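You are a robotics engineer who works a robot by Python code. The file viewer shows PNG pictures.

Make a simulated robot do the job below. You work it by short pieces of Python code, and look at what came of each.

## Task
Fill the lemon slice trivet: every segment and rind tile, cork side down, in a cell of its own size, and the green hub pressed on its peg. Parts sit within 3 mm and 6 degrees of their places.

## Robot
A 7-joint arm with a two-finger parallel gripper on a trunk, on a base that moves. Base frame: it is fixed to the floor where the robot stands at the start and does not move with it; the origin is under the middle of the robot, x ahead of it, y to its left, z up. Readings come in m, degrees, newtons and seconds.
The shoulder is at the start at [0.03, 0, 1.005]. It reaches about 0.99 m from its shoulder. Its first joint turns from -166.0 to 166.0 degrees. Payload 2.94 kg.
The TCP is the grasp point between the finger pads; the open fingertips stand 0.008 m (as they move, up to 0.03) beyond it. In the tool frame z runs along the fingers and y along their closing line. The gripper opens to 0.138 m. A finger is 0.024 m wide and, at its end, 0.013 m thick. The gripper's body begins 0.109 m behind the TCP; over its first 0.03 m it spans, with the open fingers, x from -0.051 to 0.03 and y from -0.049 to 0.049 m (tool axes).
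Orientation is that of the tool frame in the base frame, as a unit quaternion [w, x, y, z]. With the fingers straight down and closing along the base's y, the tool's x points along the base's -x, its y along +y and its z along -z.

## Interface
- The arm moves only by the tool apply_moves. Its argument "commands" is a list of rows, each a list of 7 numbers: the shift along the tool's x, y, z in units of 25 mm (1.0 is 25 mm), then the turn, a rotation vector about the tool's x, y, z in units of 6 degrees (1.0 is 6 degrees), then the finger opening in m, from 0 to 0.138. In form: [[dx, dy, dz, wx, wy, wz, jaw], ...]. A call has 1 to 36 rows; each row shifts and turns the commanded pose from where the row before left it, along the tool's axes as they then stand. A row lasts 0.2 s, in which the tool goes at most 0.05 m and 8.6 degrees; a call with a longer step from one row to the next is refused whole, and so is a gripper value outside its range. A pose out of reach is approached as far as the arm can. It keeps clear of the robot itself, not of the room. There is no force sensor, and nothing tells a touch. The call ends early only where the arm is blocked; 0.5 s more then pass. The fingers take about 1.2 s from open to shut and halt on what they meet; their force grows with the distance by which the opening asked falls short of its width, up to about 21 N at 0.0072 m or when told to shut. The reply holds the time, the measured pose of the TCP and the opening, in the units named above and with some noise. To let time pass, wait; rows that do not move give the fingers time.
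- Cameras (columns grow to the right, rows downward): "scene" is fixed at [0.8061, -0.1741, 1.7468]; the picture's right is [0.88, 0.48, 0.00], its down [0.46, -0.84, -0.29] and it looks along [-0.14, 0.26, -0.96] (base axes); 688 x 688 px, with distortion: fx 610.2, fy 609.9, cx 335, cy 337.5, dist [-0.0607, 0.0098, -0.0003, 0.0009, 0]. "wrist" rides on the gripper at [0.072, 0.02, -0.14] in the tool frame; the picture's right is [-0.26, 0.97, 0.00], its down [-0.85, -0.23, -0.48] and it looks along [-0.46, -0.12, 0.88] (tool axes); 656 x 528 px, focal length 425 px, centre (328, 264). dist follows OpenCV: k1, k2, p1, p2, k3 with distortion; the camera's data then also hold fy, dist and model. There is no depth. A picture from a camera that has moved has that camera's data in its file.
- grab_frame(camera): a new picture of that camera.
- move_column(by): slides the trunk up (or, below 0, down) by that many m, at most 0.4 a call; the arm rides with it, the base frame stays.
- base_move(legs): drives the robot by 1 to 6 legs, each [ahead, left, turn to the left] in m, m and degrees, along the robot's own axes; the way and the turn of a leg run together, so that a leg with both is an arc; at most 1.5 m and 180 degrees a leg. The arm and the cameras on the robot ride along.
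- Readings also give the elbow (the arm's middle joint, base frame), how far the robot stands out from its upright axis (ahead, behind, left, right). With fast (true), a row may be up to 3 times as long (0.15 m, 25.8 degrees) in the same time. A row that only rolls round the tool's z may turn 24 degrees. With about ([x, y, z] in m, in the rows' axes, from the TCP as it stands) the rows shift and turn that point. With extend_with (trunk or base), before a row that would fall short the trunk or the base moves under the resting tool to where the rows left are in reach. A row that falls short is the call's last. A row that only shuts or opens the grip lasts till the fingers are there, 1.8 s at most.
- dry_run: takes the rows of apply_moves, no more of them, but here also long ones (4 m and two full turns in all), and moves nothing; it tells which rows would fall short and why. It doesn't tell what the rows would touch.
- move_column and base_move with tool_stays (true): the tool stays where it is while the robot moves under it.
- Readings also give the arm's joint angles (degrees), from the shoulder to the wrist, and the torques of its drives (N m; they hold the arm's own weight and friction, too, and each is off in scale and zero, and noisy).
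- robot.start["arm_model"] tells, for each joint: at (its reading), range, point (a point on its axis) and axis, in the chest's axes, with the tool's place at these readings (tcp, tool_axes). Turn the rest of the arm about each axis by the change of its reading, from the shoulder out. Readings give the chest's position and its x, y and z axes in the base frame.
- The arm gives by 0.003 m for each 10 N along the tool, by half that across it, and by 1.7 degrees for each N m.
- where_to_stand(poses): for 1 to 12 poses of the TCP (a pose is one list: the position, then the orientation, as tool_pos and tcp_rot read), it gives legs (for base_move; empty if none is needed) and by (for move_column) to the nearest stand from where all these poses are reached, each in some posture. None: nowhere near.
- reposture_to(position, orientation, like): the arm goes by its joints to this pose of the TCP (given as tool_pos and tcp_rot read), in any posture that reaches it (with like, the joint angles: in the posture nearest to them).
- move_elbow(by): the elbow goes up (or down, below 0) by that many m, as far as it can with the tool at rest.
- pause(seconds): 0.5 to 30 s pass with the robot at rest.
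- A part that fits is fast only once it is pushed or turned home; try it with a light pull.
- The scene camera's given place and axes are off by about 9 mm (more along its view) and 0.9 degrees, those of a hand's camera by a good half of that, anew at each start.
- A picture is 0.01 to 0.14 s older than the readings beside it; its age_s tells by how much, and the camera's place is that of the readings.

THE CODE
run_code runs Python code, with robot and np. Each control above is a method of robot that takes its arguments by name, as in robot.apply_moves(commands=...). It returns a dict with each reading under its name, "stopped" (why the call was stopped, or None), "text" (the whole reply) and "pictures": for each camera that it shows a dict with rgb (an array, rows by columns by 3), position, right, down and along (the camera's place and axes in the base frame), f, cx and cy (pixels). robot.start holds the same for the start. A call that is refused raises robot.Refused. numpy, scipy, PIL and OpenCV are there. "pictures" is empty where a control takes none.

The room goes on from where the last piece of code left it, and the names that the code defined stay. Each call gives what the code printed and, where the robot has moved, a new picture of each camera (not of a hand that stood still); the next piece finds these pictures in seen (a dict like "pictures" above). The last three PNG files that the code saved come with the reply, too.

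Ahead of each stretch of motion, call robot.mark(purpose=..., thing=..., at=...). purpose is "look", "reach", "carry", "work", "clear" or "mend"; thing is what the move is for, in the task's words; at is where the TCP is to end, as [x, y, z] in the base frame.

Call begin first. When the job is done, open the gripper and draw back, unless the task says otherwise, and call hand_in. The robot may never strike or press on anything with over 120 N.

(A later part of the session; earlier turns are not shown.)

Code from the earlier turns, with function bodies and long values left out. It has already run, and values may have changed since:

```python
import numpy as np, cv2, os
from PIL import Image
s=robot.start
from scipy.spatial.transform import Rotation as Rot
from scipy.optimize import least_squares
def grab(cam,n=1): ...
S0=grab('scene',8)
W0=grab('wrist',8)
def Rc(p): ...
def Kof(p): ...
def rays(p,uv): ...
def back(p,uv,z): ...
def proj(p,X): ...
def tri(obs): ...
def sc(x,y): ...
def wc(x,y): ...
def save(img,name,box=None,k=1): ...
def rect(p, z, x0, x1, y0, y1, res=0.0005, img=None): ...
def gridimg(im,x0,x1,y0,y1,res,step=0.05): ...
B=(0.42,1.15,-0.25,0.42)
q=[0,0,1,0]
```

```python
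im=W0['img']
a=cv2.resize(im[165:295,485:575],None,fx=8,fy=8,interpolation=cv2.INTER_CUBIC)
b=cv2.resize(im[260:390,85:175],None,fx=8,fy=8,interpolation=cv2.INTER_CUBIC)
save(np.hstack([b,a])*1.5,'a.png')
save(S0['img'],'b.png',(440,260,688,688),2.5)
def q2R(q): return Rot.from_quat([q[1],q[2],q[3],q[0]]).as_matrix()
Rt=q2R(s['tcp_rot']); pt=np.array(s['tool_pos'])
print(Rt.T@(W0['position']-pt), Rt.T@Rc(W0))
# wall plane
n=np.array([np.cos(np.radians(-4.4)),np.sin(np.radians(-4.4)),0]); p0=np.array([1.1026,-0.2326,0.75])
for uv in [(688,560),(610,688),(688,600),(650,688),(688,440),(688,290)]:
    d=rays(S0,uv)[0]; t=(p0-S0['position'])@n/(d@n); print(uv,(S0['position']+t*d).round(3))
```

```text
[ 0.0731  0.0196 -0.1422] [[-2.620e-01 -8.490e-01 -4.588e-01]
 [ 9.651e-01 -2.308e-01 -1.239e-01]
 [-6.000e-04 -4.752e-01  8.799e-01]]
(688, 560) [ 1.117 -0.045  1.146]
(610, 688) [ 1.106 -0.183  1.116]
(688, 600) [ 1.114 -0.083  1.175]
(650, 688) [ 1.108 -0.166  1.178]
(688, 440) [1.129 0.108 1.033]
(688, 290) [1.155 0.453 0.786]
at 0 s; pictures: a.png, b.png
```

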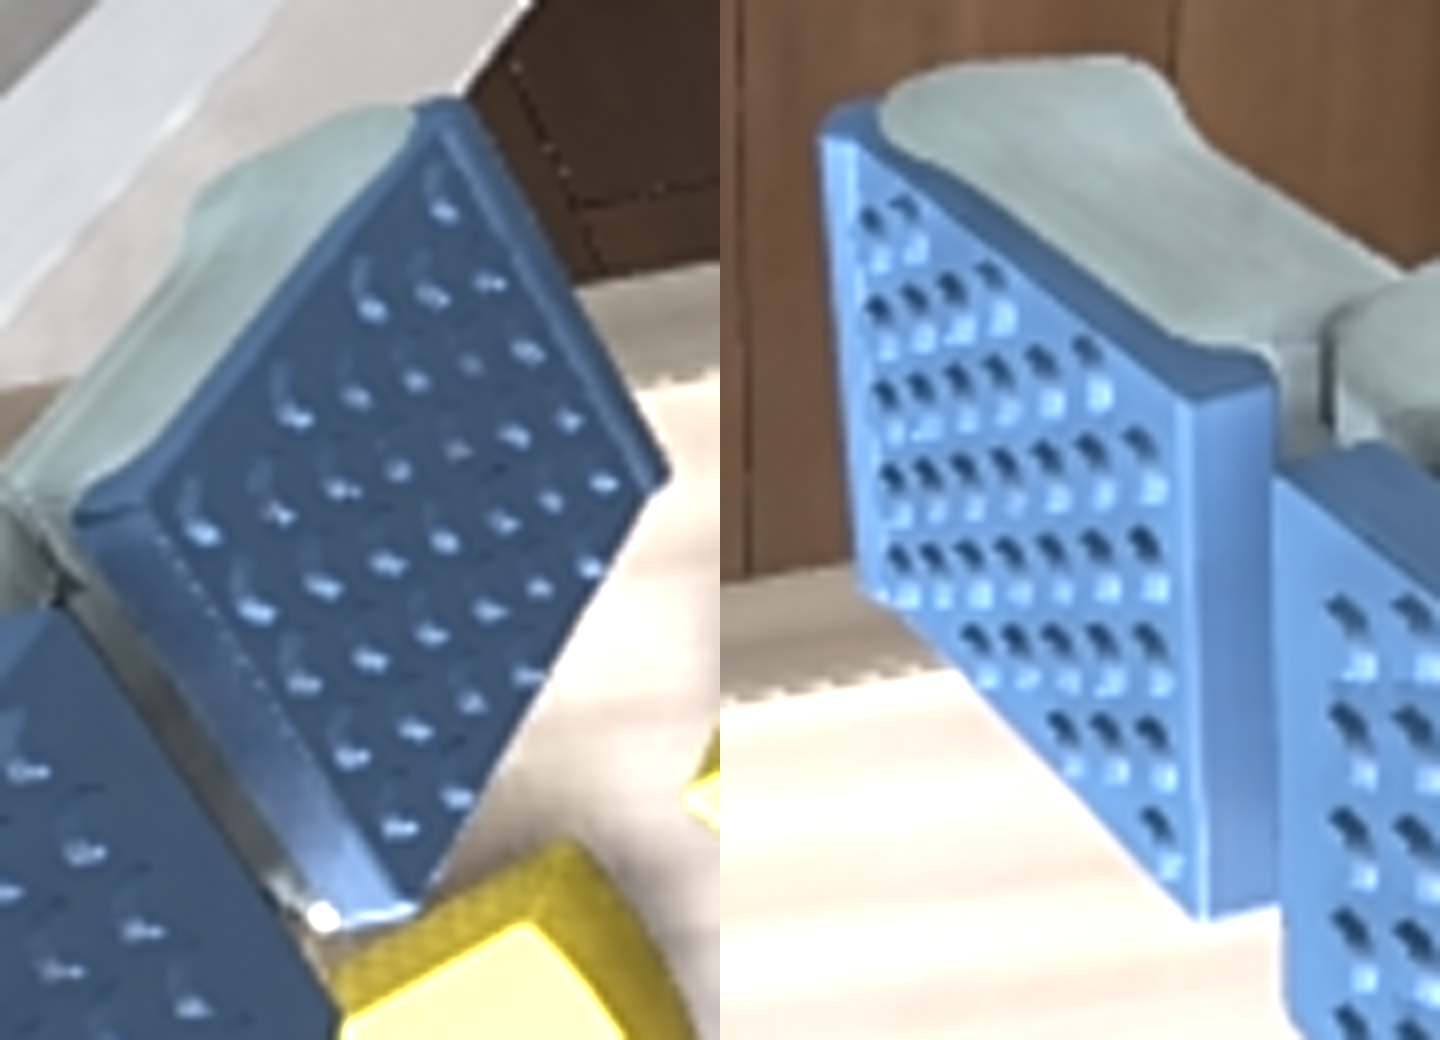

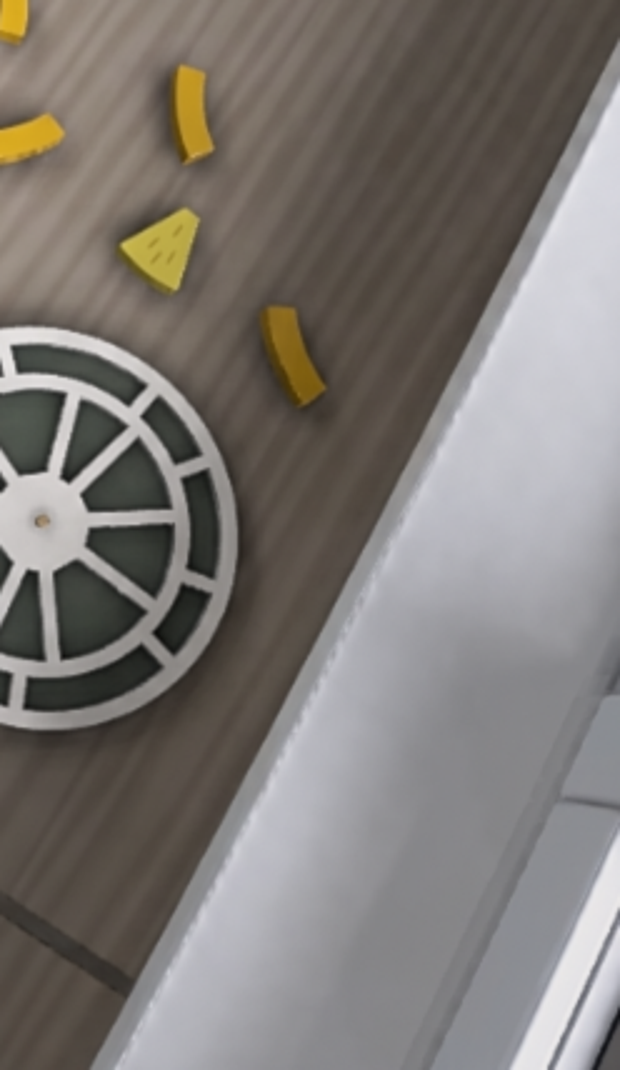

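```python
for i in range(6):
    p=robot.grab_frame(camera='wrist')['pictures']['wrist']
    print(p['position'],p['right'],p['along'],p['age_s'], np.abs(p['rgb'].astype(float)-W0['img']).mean())
print(open('now.json').read()[:1500])
Rtc=Rt.T@Rc(W0); ptc=np.array([0.072,0.02,-0.14])
def L8(x,y): return (85+(x+.5)/8-.5,260+(y+.5)/8-.5)
def R8(x,y): return (485+(x-720+.5)/8-.5,165+(y+.5)/8-.5)
Wt=dict(position=ptc,right=Rtc[:,0],down=Rtc[:,1],along=Rtc[:,2],f=424.9,cx=328,cy=264)
for sg,pts in((-1,[L8(462,103),L8(672,476),L8(150,508),L8(418,905)]),(1,[R8(820,138),R8(858,590),R8(1190,402),R8(1203,920)])):
    d=rays(Wt,pts); t=(sg*0.069-ptc[1])/d[:,1]; print((ptc+d*t[:,None]).round(4))
```

```text
[0.2942 0.2487 1.0959] [2.620e-01 9.651e-01 6.000e-04] [ 0.4588 -0.1239 -0.8799] 0.125 2.1276993207609634
[0.2942 0.2487 1.0959] [2.620e-01 9.651e-01 6.000e-04] [ 0.4588 -0.1239 -0.8799] 0.125 1.395340962021126
[0.2942 0.2487 1.0959] [2.620e-01 9.651e-01 6.000e-04] [ 0.4588 -0.1239 -0.8799] 0.125 0.8057972301136364
[0.2942 0.2487 1.0959] [2.620e-01 9.651e-01 6.000e-04] [ 0.4588 -0.1239 -0.8799] 0.125 4.721163256998337
[0.2942 0.2487 1.0959] [2.620e-01 9.651e-01 6.000e-04] [ 0.4588 -0.1239 -0.8799] 0.125 3.904835439955962
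[0.2942 0.2487 1.0959] [2.620e-01 9.651e-01 6.000e-04] [ 0.4588 -0.1239 -0.8799] 0.125 5.134599736888704
{"scene": "pics/036_scene", "wrist": "pics/036_wrist"}
[[ 0.0136 -0.069   0.0008]
 [-0.0092 -0.069   0.0012]
 [ 0.0135 -0.069  -0.0313]
 [-0.0085 -0.069  -0.0306]]
[[ 0.0079  0.069   0.0162]
 [-0.0165  0.069   0.0163]
 [ 0.0103  0.069  -0.0231]
 [-0.0128  0.069  -0.0228]]
at 0 s; pictures: none, as the robot has not moved
```

```python
LOG=[]
def rd(r):
    return {k:r[k] for k in r if k not in ('pictures','text')}
robot.mark(purpose='reach',thing='first segment tile',at=[0.62,0.335,0.954])
r=robot.base_move(legs=[[0.23,0.145,-4.4]])
print(r['text']); LOG.append(rd(r)); last=rd(r)
W1=grab('wrist',4); W1['rd']=last; S1=grab('scene',4)
print({k:v for k,v in W1.items() if k not in('rgb','img','r','rd')})
Rt=q2R(last['tcp_rot']); print(Rt.T@(W1['position']-np.array(last['tool_pos'])), Rt.T@Rc(W1))
```

```text
t: 2.1
tool_pos: [0.6134, 0.3348, 0.9545]
tcp_rot: [0.001, 0.041, 0.999, 0.0]
opening: 0.1378
joint angles: [-24.2, 7.6, 11.1, 110.0, -1.6, 62.6, 35.8]
joint torques: [-2.23, -11.62, 0.8, -6.47, -0.05, 0.1, 0.1]
elbow: [0.3334, 0.1675, 1.355]
trunk travel left (down, up): [-0.225, 0.229]
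robot x, y, heading: [0.2305, 0.1364, -4.5]
stands out: [0.417, 0.283, 0.323, 0.283]
chest position: [0.2297, 0.135, 1.0034]
chest axes: [[0.9966, -0.0821, 0.0], [0.0821, 0.9966, 0.0], [0.0, 0.0, 1.0]]
{'position': array([0.545 , 0.3602, 1.0941]), 'right': array([ 0.3389,  0.9408, -0.    ]), 'down': array([ 0.8283, -0.2983,  0.4743]), 'along': array([ 0.4462, -0.1607, -0.8804]), 'f': 424.9, 'cx': 328.0, 'cy': 264.0, 'age_s': 0.129}
[ 0.0699722   0.01972106 -0.13973851] [[-2.60666686e-01 -8.50904555e-01 -4.56107307e-01]
 [ 9.65406841e-01 -2.29383697e-01 -1.23668369e-01]
 [ 6.00166853e-04 -4.72619115e-01  8.81303211e-01]]
at 2 s; pictures: scene, wrist
```

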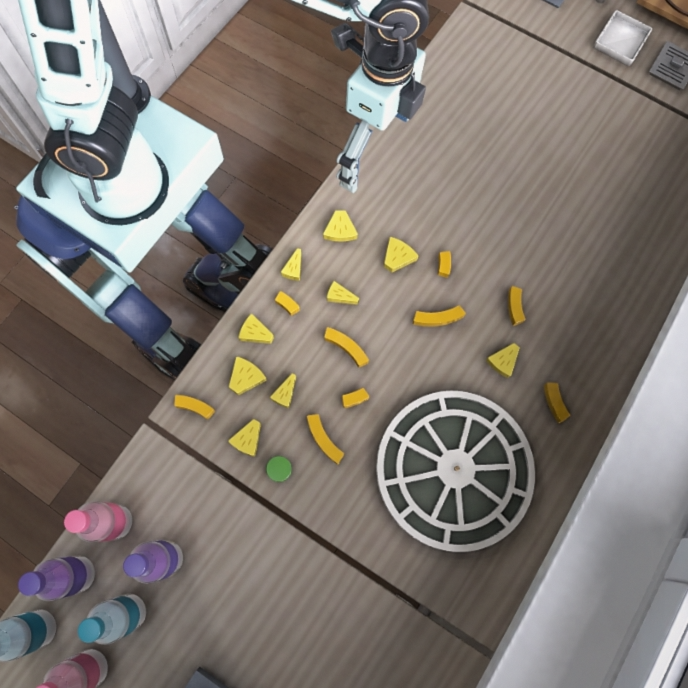

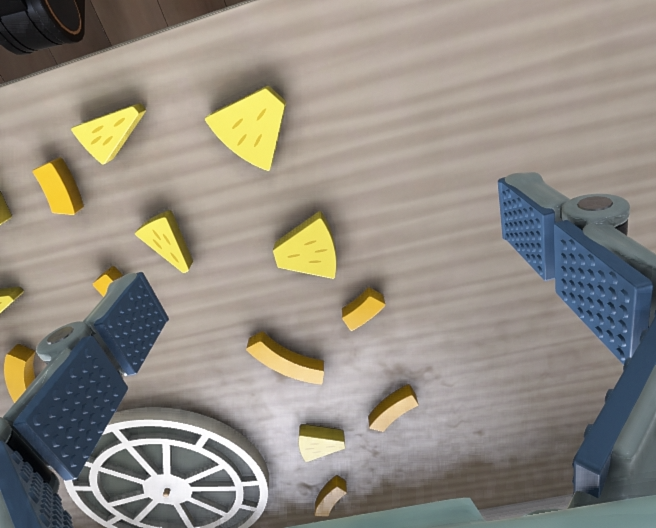

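```python
from scipy.ndimage import map_coordinates, gaussian_filter
D=np.radians
def px2w(c,r): return np.array([0.42+0.0006*c,0.42-0.0006*r])
SH=dict(sRo=0.085,sd=0.031,sg=0.0055,sS=15.,sM=20.,sL=25.,rRi=0.096,rRo=0.113,rg=0.0055,rS=14.,rM=20.,rL=26.,hR=0.02,
        cRo=0.0865,cd=0.030,cg=0.004,kRi=0.0945,kRo=0.1145,kg=0.004,tR=0.125,zt=0.75,hs=0.017,hr=0.017,hh=0.017,ht=0.015)
OB={}
for n,(a,b) in dict(sL1=((222,192),(270,277)),sL2=((434,288),(446,193)),sL3=((232,816),(240,725)),sM1=((249,637),(155,638)),sM2=((330,856),(331,947)),sM3=((857,323),(840,413)),sS1=((178,360),(196,449)),sS2=((406,419),(316,429)),sS3=((353,696),(356,787))).items():
    a,b=px2w(*a),px2w(*b); u=(b-a)/np.linalg.norm(b-a); O=(a+b)/2-u*0.058; OB[n]=np.array([*O,np.arctan2(u[1],u[0])])
for n,(a,b,g) in dict(rL1=((570,383),(680,302),(1,-1)),rL2=((371,546),(509,574),(0,1)),rL3=((453,770),(577,836),(-1,-1)),rM1=((104,915),(213,901),(0,1)),rM2=((789,164),(837,252),(-1,-1)),rM3=((990,378),(1058,448),(-1,-1)),rS1=((557,163),(584,226),(1,1)),rS2=((196,515),(265,533),(0,1)),rS3=((510,697),(552,646),(1,-1))).items():
    a,b=px2w(*a),px2w(*b); t=(b-a); h=np.linalg.norm(t)/2; u=np.array([t[1],-t[0]])/(2*h); u*=np.sign(u@np.array(g)); O=(a+b)/2-u*np.sqrt(0.1045**2-h*h); OB[n]=np.array([*O,np.arctan2(u[1],u[0])])
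OB['hub']=np.array([*px2w(445,937),0.]); OB['triv']=np.array([*px2w(856,712),0.])
SPK=np.array([-140,-90,-60,-10,30,70,100,150,180.])+0.4
DIV=np.array([-140,-112,-72,-20,8,48,76,128,180.])-0.1
# edge = (type, params): ('L', nx,ny,c, p0,p1) or ('A', R, sign, a0,a1); signed distance >0 outside of the region
def sector_edges(a0,a1,g,Ro,Ri=None,d=None):
    E=[]; am=(a0+a1)/2; al=(a1-a0)/2
    E.append(('A',Ro,1,a0+np.arcsin(g/Ro),a1-np.arcsin(g/Ro)))
    if Ri is not None:
        E.append(('A',Ri,-1,a0+np.arcsin(g/Ri),a1-np.arcsin(g/Ri))); t0=np.sqrt(Ri*Ri-g*g)
    else: t0=(d-g*np.sin(al))/np.cos(al)
    t1=np.sqrt(Ro*Ro-g*g); inn=[]
    for a,sg in((a0,1),(a1,-1)):
        u=np.array([np.cos(a),np.sin(a)]); v=sg*np.array([-u[1],u[0]])
        E.append(('L',-v,-g,u*t0+v*g,u*t1+v*g)); inn.append(u*t0+v*g)
    if Ri is None:
        u=np.array([np.cos(am),np.sin(am)]); E.append(('L',-u,-d,inn[0],inn[1]))
    return E
def edges(n,sh,spk=None,div=None):
    if n=='hub': return [('A',sh['hR'],1,-np.pi,np.pi)]
    if n=='triv':
        spk=SPK if spk is None else spk; div=DIV if div is None else div
        E=[('A',sh['tR'],1,-np.pi,np.pi)]
        for i in range(9):
            E+=sector_edges(D(spk[i]),D(spk[(i+1)%9]+(360 if i==8 else 0)),sh['cg'],sh['cRo'],d=sh['cd'])
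        for i in range(9):
            E+=sector_edges(D(div[i]),D(div[(i+1)%9]+(360 if i==8 else 0)),sh['kg'],sh['kRo'],Ri=sh['kRi'])
        return E
    al=D(sh[n[:2]])
    if n[0]=='s': return sector_edges(-al,al,sh['sg'],sh['sRo'],d=sh['sd'])
    return sector_edges(-al,al,sh['rg'],sh['rRo'],Ri=sh['rRi'])
def topz(n,sh): return sh['zt']+sh[{'s':'hs','r':'hr','h':'hh','t':'ht'}[n[0]]]
def samples(E,step=0.002,trim=0.0015):
    P=[];N=[];I=[]
    for i,e in enumerate(E):
        if e[0]=='A':
            L=e[1]*(e[4]-e[3]); k=max(2,int((L-2*trim)/step)+1); a=np.linspace(e[3]+trim/e[1],e[4]-trim/e[1],k); u=np.c_[np.cos(a),np.sin(a)]
            P.append(u*e[1]);N.append(u*e[2])
        else:
            L=np.linalg.norm(e[4]-e[3]); tr=min(trim,L/3); k=max(2,int((L-2*tr)/step)+1); t=np.linspace(tr/max(L,1e-6),1-tr/max(L,1e-6),k)[:,None]
            P.append(e[3]+t*(e[4]-e[3]));N.append(np.tile(e[1],(k,1)))
        I+= [i]*k
    return np.vstack(P),np.vstack(N),np.array(I)
def R2(a): return np.array([[np.cos(a),-np.sin(a)],[np.sin(a),np.cos(a)]])
def toW(o,P,z): 
    Q=P@R2(o[2]).T+o[:2]; return np.c_[Q,np.full(len(Q),z)]
def overlay(p,obs,sh,name,box=None,k=3,pts=None,gain=1):
    im=np.clip(p['img']*gain,0,255).astype(np.uint8)
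    if box is None: box=(0,0,im.shape[1],im.shape[0])
    im=cv2.resize(im[box[1]:box[3],box[0]:box[2]],None,fx=k,fy=k,interpolation=cv2.INTER_CUBIC)
    def put(uv,col):
        for u,v in uv:
            x=(u-box[0]+.5)*k-.5;y=(v-box[1]+.5)*k-.5
            if 0<=x<im.shape[1] and 0<=y<im.shape[0]: cv2.circle(im,(int(round(x)),int(round(y))),1,col,-1)
    for n,o in obs.items():
        P,N,I=samples(edges(n,sh),0.002,0); put(proj(p,toW(o,P,o[3] if len(o)>3 else topz(n,sh))),(255,0,0))
    if pts is not None: put(pts,(0,0,255))
    if name: Image.fromarray(im).save(name)
    return im
overlay(S0,OB,SH,'a.png',(160,190,590,570),3)
overlay(W1,OB,SH,'b.png',(0,70,450,528),3)
```

```text
at 2 s; pictures: a.png, b.png
```

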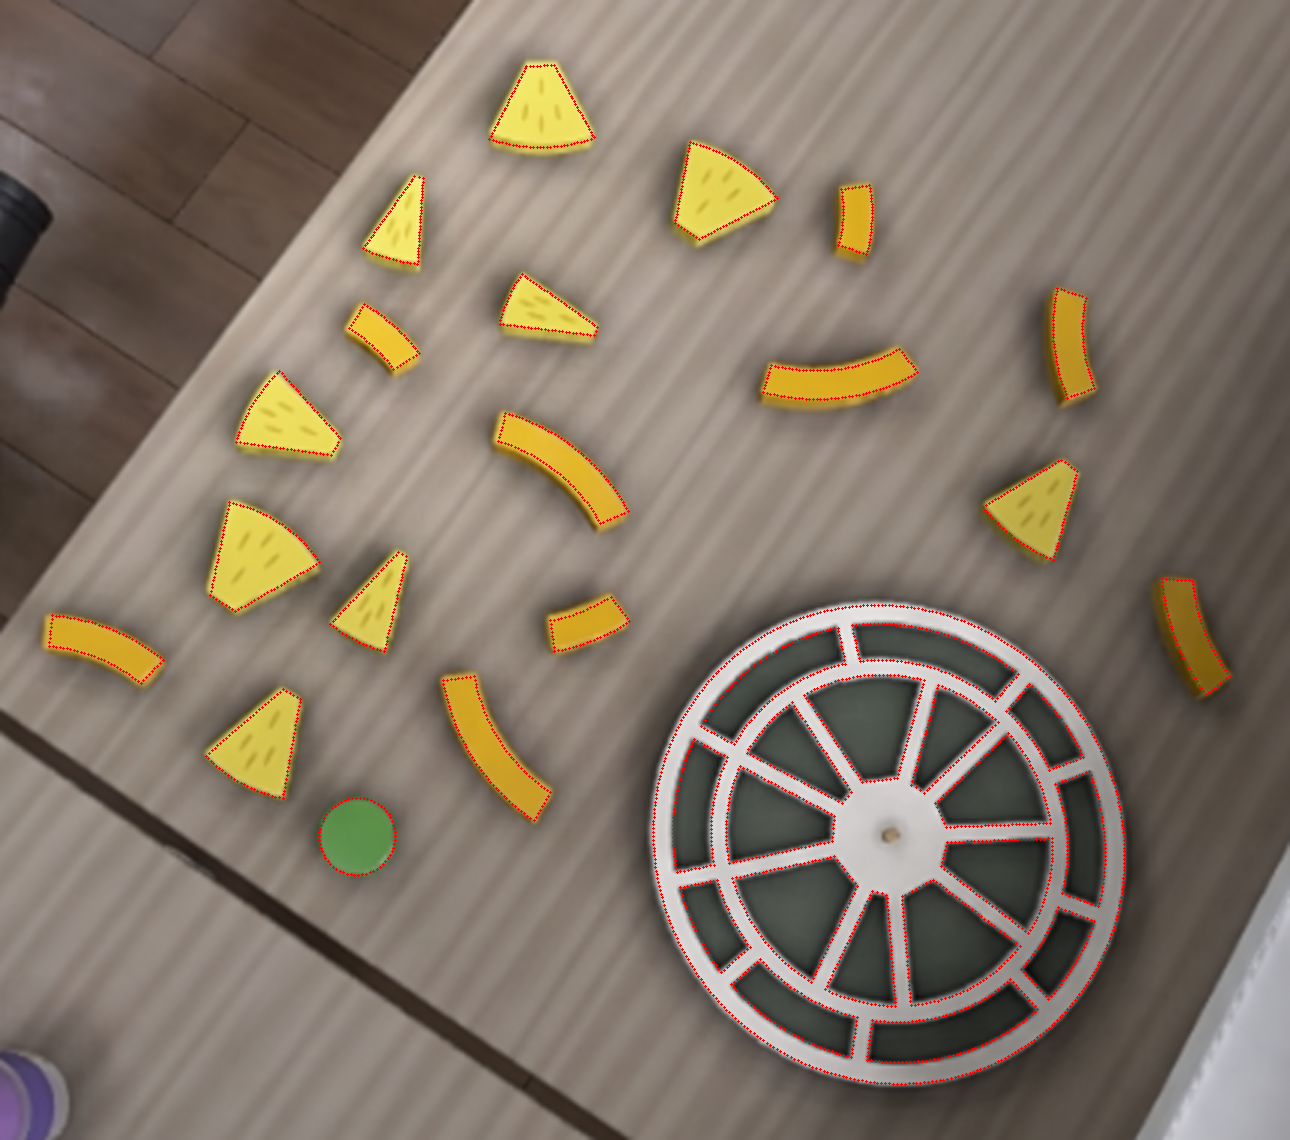

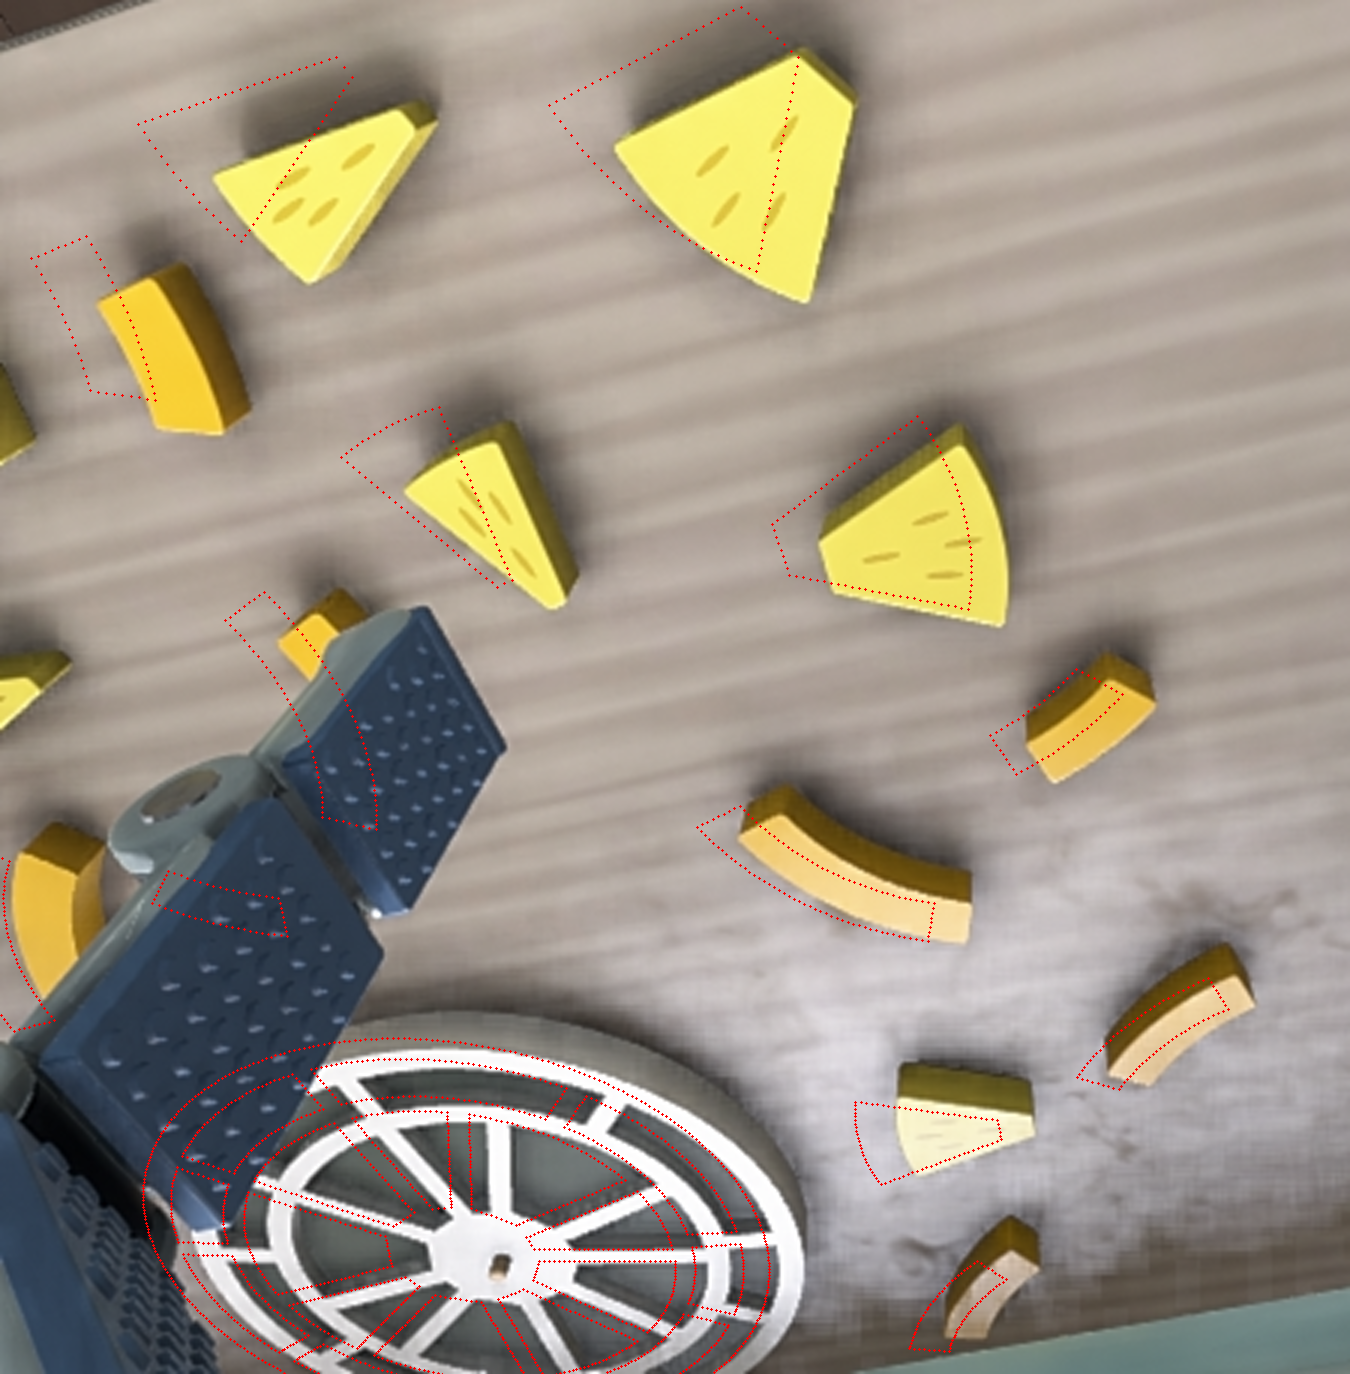

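```python
import copy, time
from scipy.sparse import lil_matrix
RTC0=np.array([[-0.2620,-0.8490,-0.4588],[0.9651,-0.2308,-0.1239],[-0.0006,-0.4752,0.8799]])
RTC0=Rot.from_matrix(RTC0).as_matrix(); PTC0=np.array([0.072,0.02,-0.14])
def withpose(p,pos,R):
    q=dict(p); q['position']=np.array(pos); q['right'],q['down'],q['along']=R[:,0],R[:,1],R[:,2]; return q
def orth(R): return Rot.from_matrix(R).as_matrix()
def rv(v): return Rot.from_rotvec(v).as_matrix()
def sm(p):
    if 'sm' not in p: p['sm']=cv2.GaussianBlur(p['img'],(0,0),0.6)
    return p['sm']
def samp(im,uv):
    return cv2.remap(im,uv[...,0].astype(np.float32),uv[...,1].astype(np.float32),cv2.INTER_CUBIC)
def detect(p,n,o,sh,rng=3.,z=None,bottom=False,step=0.002,zb=None,thr=6):
    E=edges(n,sh); P,N,I=samples(E,step); zt_=topz(n,sh) if z is None else z
    zb=sh['zt'] if zb is None else zb
    zz=zb if bottom else zt_
    X=toW(o,P,zz); Nw=np.c_[N@R2(o[2]).T,np.zeros(len(N))]; Tw=np.c_[-Nw[:,1],Nw[:,0],Nw[:,2]]
    front=((X-p['position'])@p['along'])>0.05
    uv=proj(p,X); t=proj(p,X+Tw*1e-4)-uv; t/=np.linalg.norm(t,axis=1)[:,None]; m=np.c_[t[:,1],-t[:,0]]
    sc_=np.sum((proj(p,X+Nw*1e-4)-uv)*m,1)/1e-4; m*=np.sign(sc_)[:,None]; sc_=np.abs(sc_)
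    side=np.sum((proj(p,toW(o,P,zb))-proj(p,toW(o,P,zt_)))*m,1)
    H,W=p['img'].shape[:2]; ok=front&(uv[:,0]>4)&(uv[:,0]<W-5)&(uv[:,1]>4)&(uv[:,1]<H-5)
    if bottom: ok&=side>5
    elif n!='triv': ok&=(side<0.3)|(side>4)
    else: ok&=(I>0)|(side<0.3)|(side>4)
    if bottom and n=='triv': ok&=I==0
    if not ok.any(): return None
    uv,m,I,sc_,P=uv[ok],m[ok],I[ok],sc_[ok],P[ok]
    ts=np.arange(-rng-2.5,rng+2.51,0.25); pr=samp(sm(p),uv[:,None,:]+ts[None,:,None]*m[:,None,:])
    g=(pr[:,4:]-pr[:,:-4]); tg=ts[2:-2]
    if n=='triv' and not bottom: G=g.sum(2)/np.sqrt(3)*np.where(I==0,-1,1)[:,None]
    elif bottom and n[0] in 'sr': G=-(0.5*g[...,0]+0.5*g[...,1]-g[...,2])
    else: G=np.linalg.norm(g,axis=2)
    Gm=np.where(np.abs(tg)<=rng,G,-1); j=Gm.argmax(1); a=np.arange(len(j))
    y0,y1,y2=G[a,j-2],G[a,j],G[a,j+2]; good=(y1>thr)&(y1>=G[a,j-1])&(y1>=G[a,j+1])
    tt=tg[j]+0.5*np.clip((y0-y2)/(2*(y0-2*y1+y2)-1e-9),-1,1)
    ci=pr[a,np.clip(j+2-8,0,len(ts)-1)]; co=pr[a,np.clip(j+2+8,0,len(ts)-1)]
    blue=lambda c:(c[:,2]>c[:,0]*1.15+6)
    good&=~blue(ci)&~blue(co)
    if n[0] in 'sr': good&=(ci[:,0]>ci[:,2]+15)&~((co[:,1]>co[:,0]+3)&(co[:,2]>co[:,0]-4))
    if n=='hub': good&=(ci[:,1]>ci[:,0]+8)&(ci[:,1]>ci[:,2]+8)
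    if n=='triv' and not bottom:
        w=np.where((I==0)[:,None],ci,co); good&=(w.min(1)>110)&(w.max(1)-w.min(1)<28)
    if 'mask' in p: good&=samp(p['mask'],uv[:,None,:])[:,0]<0.5
    if good.sum()<3: return None
    q=(uv+tt[:,None]*m)[good]
    nn=cv2.undistortPoints(q.reshape(-1,1,2),Kof(p),np.asarray(p.get('dist',np.zeros(5)),float)).reshape(-1,2)
    return dict(n=n,uv=q,ray=np.c_[nn,np.ones(len(nn))],I=I[good],sc=sc_[good],bottom=bottom,P=P[good])
def earr(E):
    A=np.zeros((len(E),5))
    for i,e in enumerate(E):
        A[i]=(1,e[1],e[2],0,0) if e[0]=='A' else (0,0,e[2],e[1][0],e[1][1])
    return A
def resid(dt,pos,R,o,z,A):
    d=dt['ray']@R.T; Q=pos[:2]+d[:,:2]*((z-pos[2])/d[:,2])[:,None]; Q=(Q-o[:2])@R2(o[2]); a=A[dt['I']]
    return np.where(a[:,0]==1,(np.hypot(Q[:,0],Q[:,1])-a[:,1])*a[:,2],Q[:,0]*a[:,3]+Q[:,1]*a[:,4]-a[:,2])*dt['sc']
def corners(n,sh):
    E=edges(n,sh); return np.array([E[-3 if n[0]=='s' else -2][3],E[-3 if n[0]=='s' else -2][4],E[-2 if n[0]=='s' else -1][4],E[-2 if n[0]=='s' else -1][3]])
def pnp(p,X,uv):
    R0=orth(Rc(p)); p0=p['position']
    f=lambda x:np.r_[(proj(withpose(p,p0+x[:3],rv(x[3:])@R0),X)-uv).ravel(),x[:3]/0.05,x[3:]/0.1]
    x=least_squares(f,np.zeros(6),loss='soft_l1').x; print('pnp',x.round(4),np.abs(f(x)).max().round(2)); return withpose(p,p0+x[:3],rv(x[3:])@R0)
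def near_corner(p,n,uv,shift):
    X=toW(OB[n],corners(n,SH),topz(n,SH)); return X[np.argmin(np.linalg.norm(proj(p,X)+shift-uv,axis=1))]
f1=lambda x,y:np.array([(x+.5)/3-.5,70+(y+.5)/3-.5])
c1=[('sL1',f1(615,147)),('sL1',f1(808,303)),('sS1',f1(214,178)),('sS1',f1(309,284)),('rS2',f1(98,300)),('sS2',f1(404,491)),('sL2',f1(1005,626)),('sL2',f1(962,443)),('rL1',f1(968,942)),('rM2',f1(1254,1004)),('sM3',f1(917,1175)),('rM3',f1(946,1336))]
X=[near_corner(W1,n,uv,np.array([17,7])) for n,uv in c1]+[[*OB['triv'][:2],0.767]]
W1c=pnp(W1,np.array(X),np.array([u for _,u in c1]+[f1(502,1259)]))
f0=lambda x,y:np.array([(x+.5)/3-.5,280+(y+.5)/3-.5])
c0=[('sL1',f0(1324,257)),('sL1',f0(1213,158)),('sS1',f0(901,159)),('sS1',f0(947,222)),('sM1',f0(514,238)),('sM1',f0(637,199)),('sS3',f0(478,461)),('sS3',f0(519,514)),('sL2',f0(1406,462)),('rL1',f0(1316,639)),('rL3',f0(545,698)),('sM2',f0(291,544))]
X=[near_corner(W0,n,uv,np.array([12,-3])) for n,uv in c0]+[[*OB['hub'][:2],0.767]]
W0c=pnp(W0,np.array(X),np.array([u for _,u in c0]+[f0(355,597)]))
overlay(W0c,OB,SH,'a.png',(0,280,540,528),3); overlay(W1c,OB,SH,'b.png',(0,70,450,528),3)
```

```text
pnp [-0.0192 -0.0114  0.0069  0.0126 -0.0147 -0.0053] 9.71
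pnp [-0.0186 -0.0054  0.002   0.0028 -0.0193 -0.0064] 4.29
at 2 s; pictures: a.png, b.png
```

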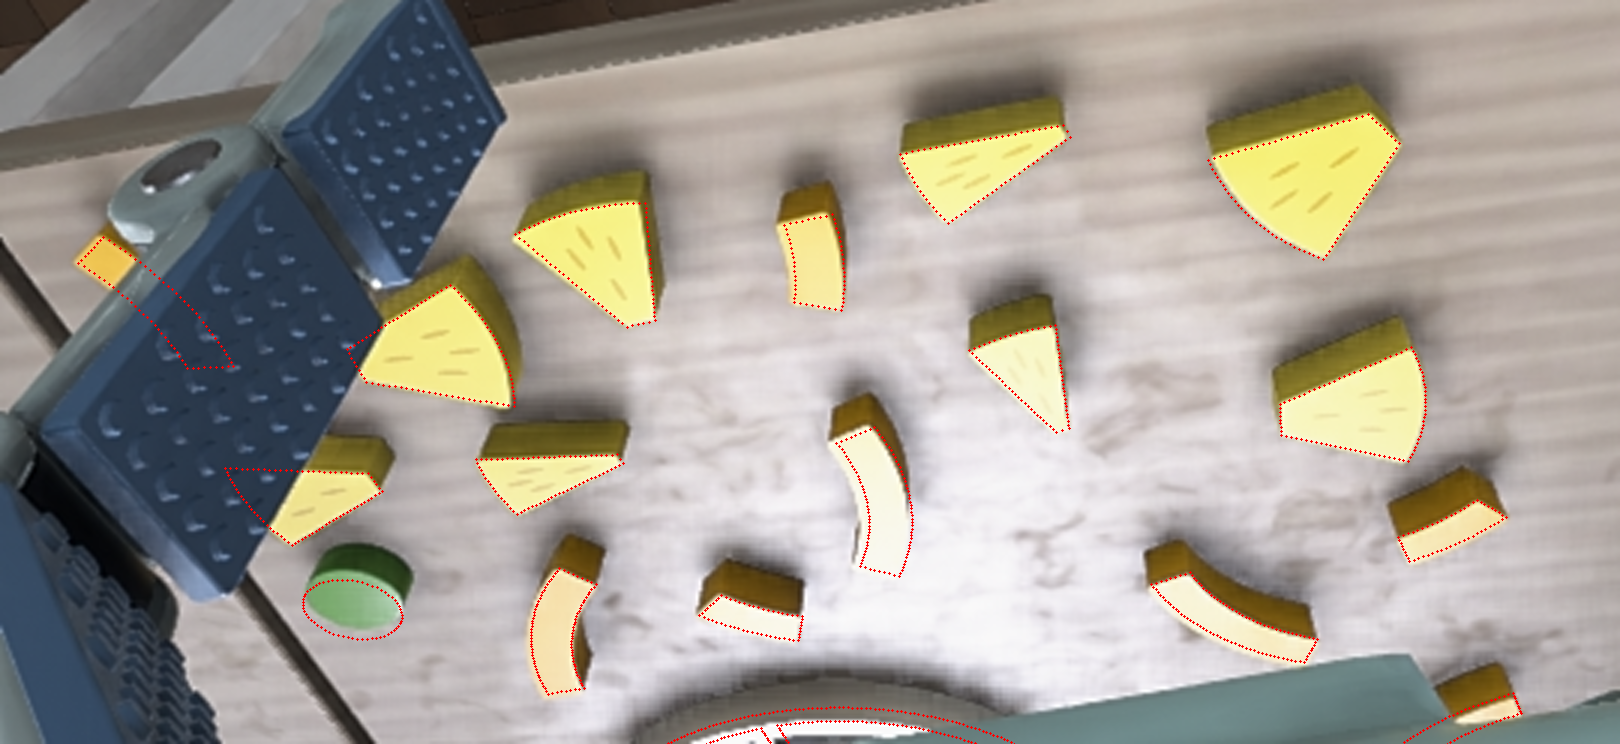

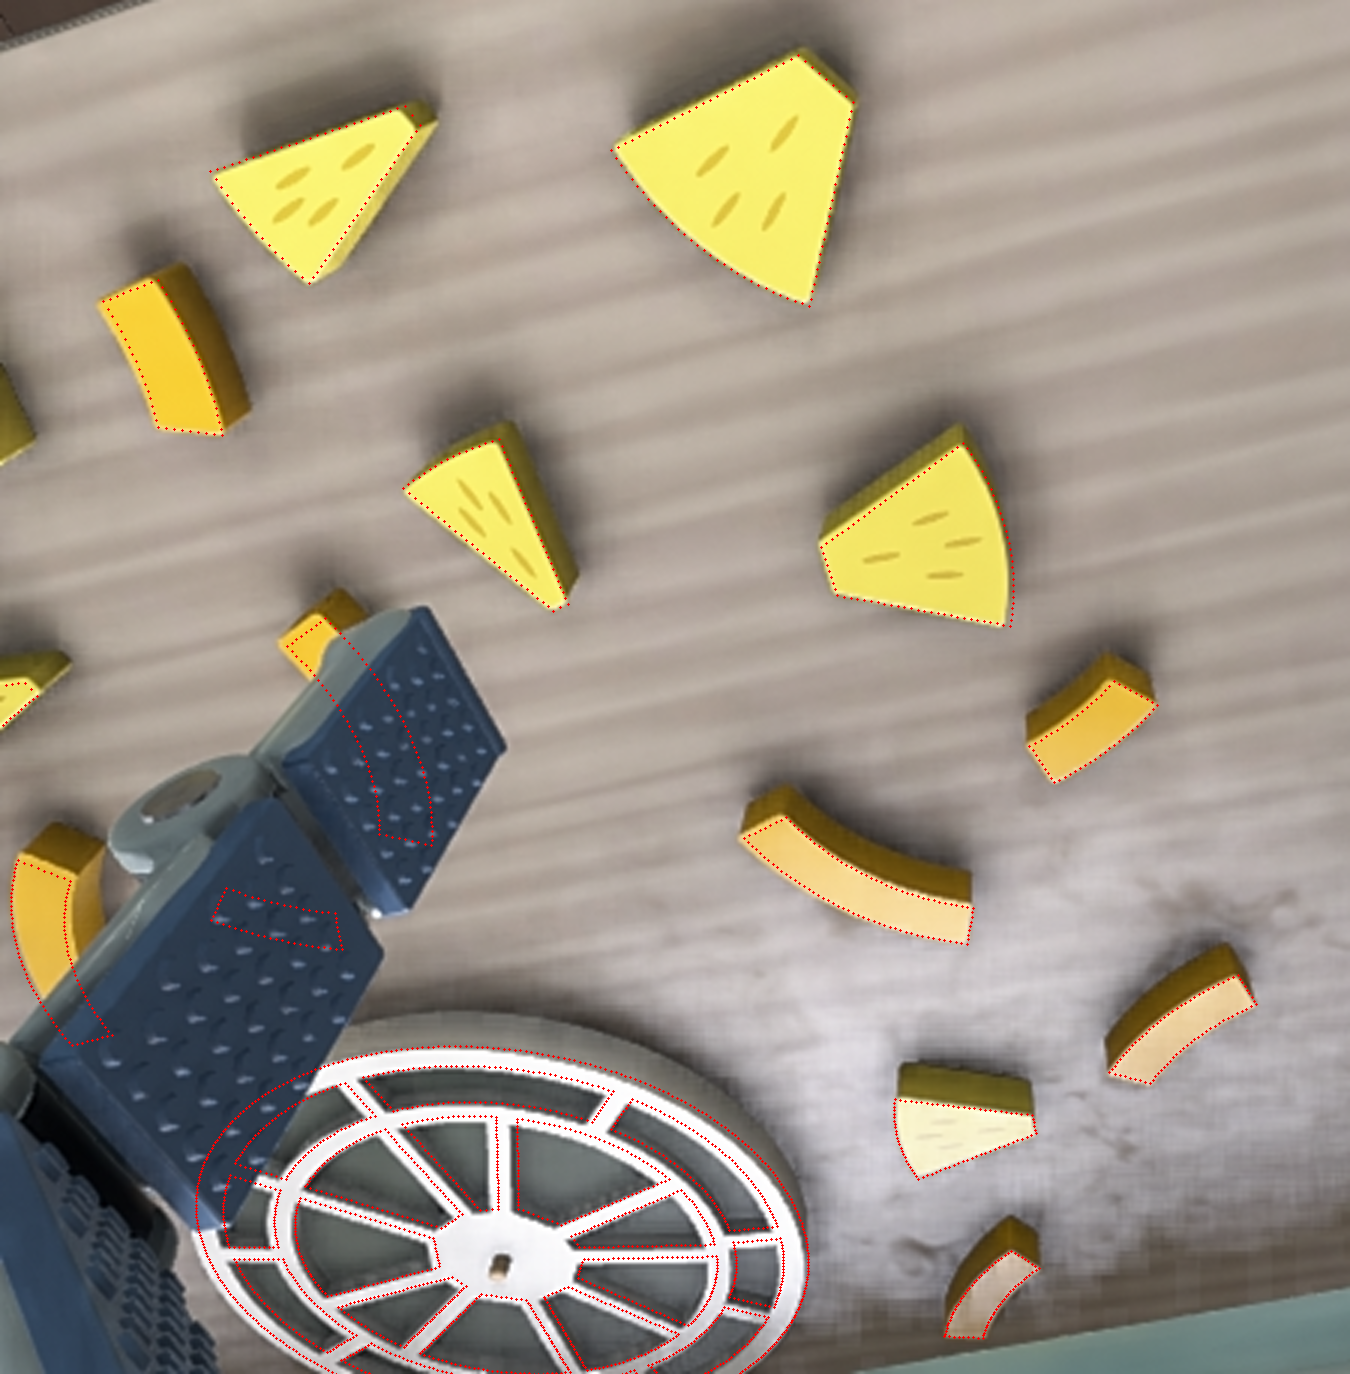

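```python
SH['hh']=0.013; SH['ht']=0.0175
HE=np.zeros(6)   # hand-eye correction: position (tool axes), rotation (tool axes)
def nomtool(p):
    R=orth(Rc(p))@RTC0.T; pos=p['position']-R@PTC0
    if 'rd' in p:
        pos=0.5*(pos+np.array(p['rd']['tool_pos']))
    return pos,R
def camfromtool(pos,R,he=None):
    he=HE if he is None else he
    return pos+R@(PTC0+he[:3]), R@rv(he[3:])@RTC0
def toolfromcam(pos,R,he=None):
    he=HE if he is None else he
    Rt=R@(rv(he[3:])@RTC0).T; return pos-Rt@(PTC0+he[:3]),Rt
class View:
    def __init__(s,p,est,obs,kind):
        s.p=p; s.kind=kind; s.pos=np.array(est['position']); s.R=orth(Rc(est)); s.obs=obs; s.dets=[]   # obs: keys in OB
        if kind=='wrist': s.tp,s.tR=nomtool(p)
    def cam(s):
        sm(s.p); return withpose(s.p,s.pos,s.R)
    def detect(s,rng=3.,bottom=True):
        c=s.cam(); s.dets=[]
        for k in s.obs:
            n=k.split('@')[0]
            for b in ((False,True) if bottom and s.kind=='wrist' and '@' not in k else (False,)):
                d=detect(c,n,OB[k],SH,rng,bottom=b,z=ztop(k,SH),zb=(SH['zt']+SH['ht'] if '@in' in k else None),step=0.002 if n!='triv' else 0.003)
                if d: d['k']=k; s.dets.append(d)
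SH['hf']=0.008
def ztop(k,sh): return topz(k.split('@')[0],sh)+(sh['hf'] if '@in' in k else 0)
def BA(views,free_sh,iters=6,free_ang=True,verbose=True,sig=0.35):
    global HE,SPK,DIV
    keys=sorted({d['k'] for v in views for d in v.dets}); nv=len(views)
    io={k:6+6*nv+3*i for i,k in enumerate(keys)}; ish=6+6*nv+3*len(keys); ia=ish+len(free_sh); n=ia+(18 if free_ang else 0)
    shs=np.array([1e-3 if abs(SH[k])>5 else 1e-6 for k in free_sh])
    for it in range(iters):
        Hm=np.zeros((n,n)); g=np.zeros(n); allr=[]
        names={k.split('@')[0] for k in keys}
        A0={m:earr(edges(m,SH)) for m in names}
        SHp=[dict(SH,**{k:SH[k]+e}) for k,e in zip(free_sh,shs)]
        Ap={m:[earr(edges(m,s_)) for s_ in SHp] for m in names}
        Aa=[]
        if free_ang and 'triv' in names:
            for j in range(18):
                e=np.zeros(18); e[j]=1e-3; Aa.append(earr(edges('triv',SH,SPK+e[:9],DIV+e[9:])))
        def add(idx,J,r,w=None):
            idx=np.array(idx); Jw=J if w is None else J*w[:,None]
            Hm[np.ix_(idx,idx)]+=Jw.T@J; g[idx]+=Jw.T@r
        for vi,v in enumerate(views):
            iv=6+6*vi; vr=[]
            for d in v.dets:
                k=d['k']; m=d['n']; o=OB[k]; zf=(lambda s_:s_['zt']) if d['bottom'] else (lambda s_:ztop(k,s_)); z=zf(SH)
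                r0=resid(d,v.pos,v.R,o,z,A0[m]); J=[];idx=[]
                for j in range(3):
                    e=np.zeros(3); e[j]=1e-6
                    J+=[(resid(d,v.pos+e,v.R,o,z,A0[m])-r0)/1e-6,(resid(d,v.pos,rv(e)@v.R,o,z,A0[m])-r0)/1e-6,(resid(d,v.pos,v.R,o+e,z,A0[m])-r0)/1e-6]; idx+=[iv+j,iv+3+j,io[k]+j]
                for j,s_ in enumerate(SHp):
                    if zf(s_)!=z or not np.array_equal(Ap[m][j],A0[m]):
                        J.append((resid(d,v.pos,v.R,o,zf(s_),Ap[m][j])-r0)/shs[j]); idx.append(ish+j)
                if m=='triv':
                    for j,A in enumerate(Aa): J.append((resid(d,v.pos,v.R,o,z,A)-r0)/1e-3); idx.append(ia+j)
                w=1/(1+(r0/0.5)**2)/sig**2/6*(0.3 if d['bottom'] else 1)
                add(idx,np.array(J).T,r0,w); vr.append(r0)
            allr.append(np.concatenate(vr))
            if v.kind=='wrist':
                def pr(x):
                    tp,tR=toolfromcam(v.pos+x[6:9],rv(x[9:])@v.R,HE+x[:6]); return np.r_[(tp-v.tp)/0.001,Rot.from_matrix(tR@v.tR.T).as_rotvec()/D(0.15)]
                idx=list(range(6))+list(range(iv,iv+6))
            else:
                def pr(x): return np.r_[(v.pos+x[:3]-v.p['position'])/np.array([.007,.007,.012]),Rot.from_matrix(rv(x[3:])@v.R@orth(Rc(v.p)).T).as_rotvec()/D(0.7)]
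                idx=list(range(iv,iv+6))
            x=np.zeros(len(idx)); r0=pr(x); add(idx,np.array([(pr(x+1e-6*e)-r0)/1e-6 for e in np.eye(len(idx))]).T,r0)
        sg=np.r_[[0.004]*3,[D(0.45)]*3]; add(range(6),np.diag(1/sg),HE/sg)
        for idx,J,r0 in extra_terms(): add(idx,J,r0)
        damp=np.full(n,1/0.05**2); damp[ish:ia]=[1/4 if e>1e-4 else 1/0.01**2 for e in shs]; damp[ia:]=1/4
        if 'triv' in io and free_ang: damp[io['triv']+2]=1e12
        Hm+=np.diag(damp); dx=-np.linalg.solve(Hm,g)
        HE=HE+dx[:6]
        for vi,v in enumerate(views): v.pos=v.pos+dx[6+6*vi:9+6*vi]; v.R=rv(dx[9+6*vi:12+6*vi])@v.R
        for k in keys: OB[k]=OB[k]+dx[io[k]:io[k]+3]
        for j,k in enumerate(free_sh): SH[k]+=dx[ish+j]
        if free_ang: SPK=SPK+dx[ia:ia+9]; DIV=DIV+dx[ia+9:]
    C=np.sqrt(np.diag(np.linalg.inv(Hm)))
    if verbose:
        print('med res px',[round(float(np.median(np.abs(r))),2) for r in allr],[len(r) for r in allr])
        print('HE mm/deg',(HE[:3]*1e3).round(2),np.degrees(HE[3:]).round(2),'sd',(C[:3]*1e3).round(2),np.degrees(C[3:6]).round(2))
        print({k:round(float(SH[k]*(1 if SH[k]>5 else 1e3)),2) for k in free_sh})
def extra_terms(): return []
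allk=list(OB)
VS=View(S0,S0,allk,'scene'); V0=View(W0,W0c,[k for k in allk if k!='triv'],'wrist'); V1=View(W1,W1c,allk,'wrist')
W0['rd']=dict(tool_pos=s['tool_pos']); V0.tp,V0.tR=nomtool(W0)
VIEWS=[VS,V0,V1]
FS=['sRo','sd','sg','sS','sM','sL','rRi','rRo','rg','rS','rM','rL','hR','cRo','cd','cg','kRi','kRo','kg','tR','zt','hs','hr','hh','ht']
FS=[k for k in FS if k not in ('sM','rM')]
t0=time.time()
for rng in (3,2.5,2):
    for v in VIEWS: v.detect(rng)
    BA(VIEWS,FS,5)
print(time.time()-t0)
print(SPK.round(1),DIV.round(1))
for k in OB: print(k,OB[k][:2].round(4),np.degrees(OB[k][2]).round(1))
for v in VIEWS[1:]: print(toolfromcam(v.pos,v.R)[0]-v.tp)
overlay(V0.cam(),OB,SH,'a.png',(0,280,540,528),3,np.vstack([d['uv'] for d in V0.dets])); overlay(V1.cam(),OB,SH,'b.png',(0,70,450,528),3,np.vstack([d['uv'] for d in V1.dets]))
```

```text
med res px [0.07, 0.12, 0.1] [2060, 1370, 1974]
HE mm/deg [ 0.41 -0.66 -0.99] [-0.32 -0.54  0.15] sd [3.43 3.47 3.52] [0.11 0.11 0.21]
{'sRo': 84.42, 'sd': 30.66, 'sg': 4.88, 'sS': 15.02, 'sL': 25.02, 'rRi': 95.07, 'rRo': 114.19, 'rg': 4.89, 'rS': 13.98, 'rL': 26.16, 'hR': 19.56, 'cRo': 85.25, 'cd': 30.37, 'cg': 4.41, 'kRi': 95.03, 'kRo': 115.07, 'kg': 4.42, 'tR': 125.81, 'zt': 744.63, 'hs': 15.74, 'hr': 15.77, 'hh': 10.55, 'ht': 17.8}
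med res px [0.07, 0.11, 0.1] [2017, 1392, 2031]
HE mm/deg [ 0.33 -0.55 -0.98] [-0.32 -0.54  0.14] sd [3.43 3.47 3.52] [0.11 0.11 0.21]
{'sRo': 83.83, 'sd': 30.09, 'sg': 4.66, 'sS': 14.95, 'sL': 25.05, 'rRi': 96.04, 'rRo': 115.2, 'rg': 5.25, 'rS': 14.01, 'rL': 26.14, 'hR': 19.52, 'cRo': 85.29, 'cd': 30.35, 'cg': 4.42, 'kRi': 95.06, 'kRo': 115.12, 'kg': 4.42, 'tR': 125.86, 'zt': 744.4, 'hs': 15.77, 'hr': 15.77, 'hh': 10.56, 'ht': 17.79}
med res px [0.07, 0.12, 0.1] [2015, 1393, 2029]
HE mm/deg [ 0.33 -0.55 -0.97] [-0.32 -0.54  0.14] sd [3.43 3.47 3.52] [0.11 0.11 0.21]
{'sRo': 83.91, 'sd': 30.16, 'sg': 4.68, 'sS': 14.95, 'sL': 25.04, 'rRi': 95.94, 'rRo': 115.11, 'rg': 5.21, 'rS': 14.01, 'rL': 26.15, 'hR': 19.52, 'cRo': 85.3, 'cd': 30.35, 'cg': 4.42, 'kRi': 95.08, 'kRo': 115.13, 'kg': 4.42, 'tR': 125.88, 'zt': 744.38, 'hs': 15.76, 'hr': 15.77, 'hh': 10.56, 'ht': 17.79}
5.707503318786621
[-139.1  -89.1  -59.1   -9.1   30.9   70.9  101.   150.9  180.9] [-140.1 -112.1  -72.1  -20.     7.9   47.9   76.   127.9  179.9]
sL1 [0.5565 0.3374] -61.2
sL2 [0.6917 0.2268] 81.4
sL3 [ 0.5717 -0.0926] 82.7
sM1 [0.6152 0.047 ] -176.0
sM2 [ 0.6349 -0.0569] -89.5
sM3 [0.9587 0.2641] -102.3
sS1 [0.5372 0.2389] -77.5
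sS2 [0.7104 0.1797] -172.5
sS3 [0.6476 0.0392] -87.6
rL1 [0.7521 0.2991] -52.5
rL2 [ 0.6821 -0.0057] 79.2
rL3 [0.7916 0.031 ] -118.0
rM1 [ 0.5481 -0.2185] 98.9
rM2 [1.0132 0.3533] -150.5
rM3 [1.1254 0.2519] -135.7
rS1 [0.6842 0.2694] 24.0
rS2 [0.5539 0.0098] 78.2
rS3 [0.6753 0.0915] -40.4
hub [ 0.704  -0.1355] 0.0
triv [ 9.503e-01 -5.000e-04] 0.0
[ 3.01044038e-04  6.27960588e-05 -2.45421576e-04]
[-3.28398075e-04 -7.07392573e-05  3.06005005e-04]
at 2 s; pictures: a.png, b.png
```

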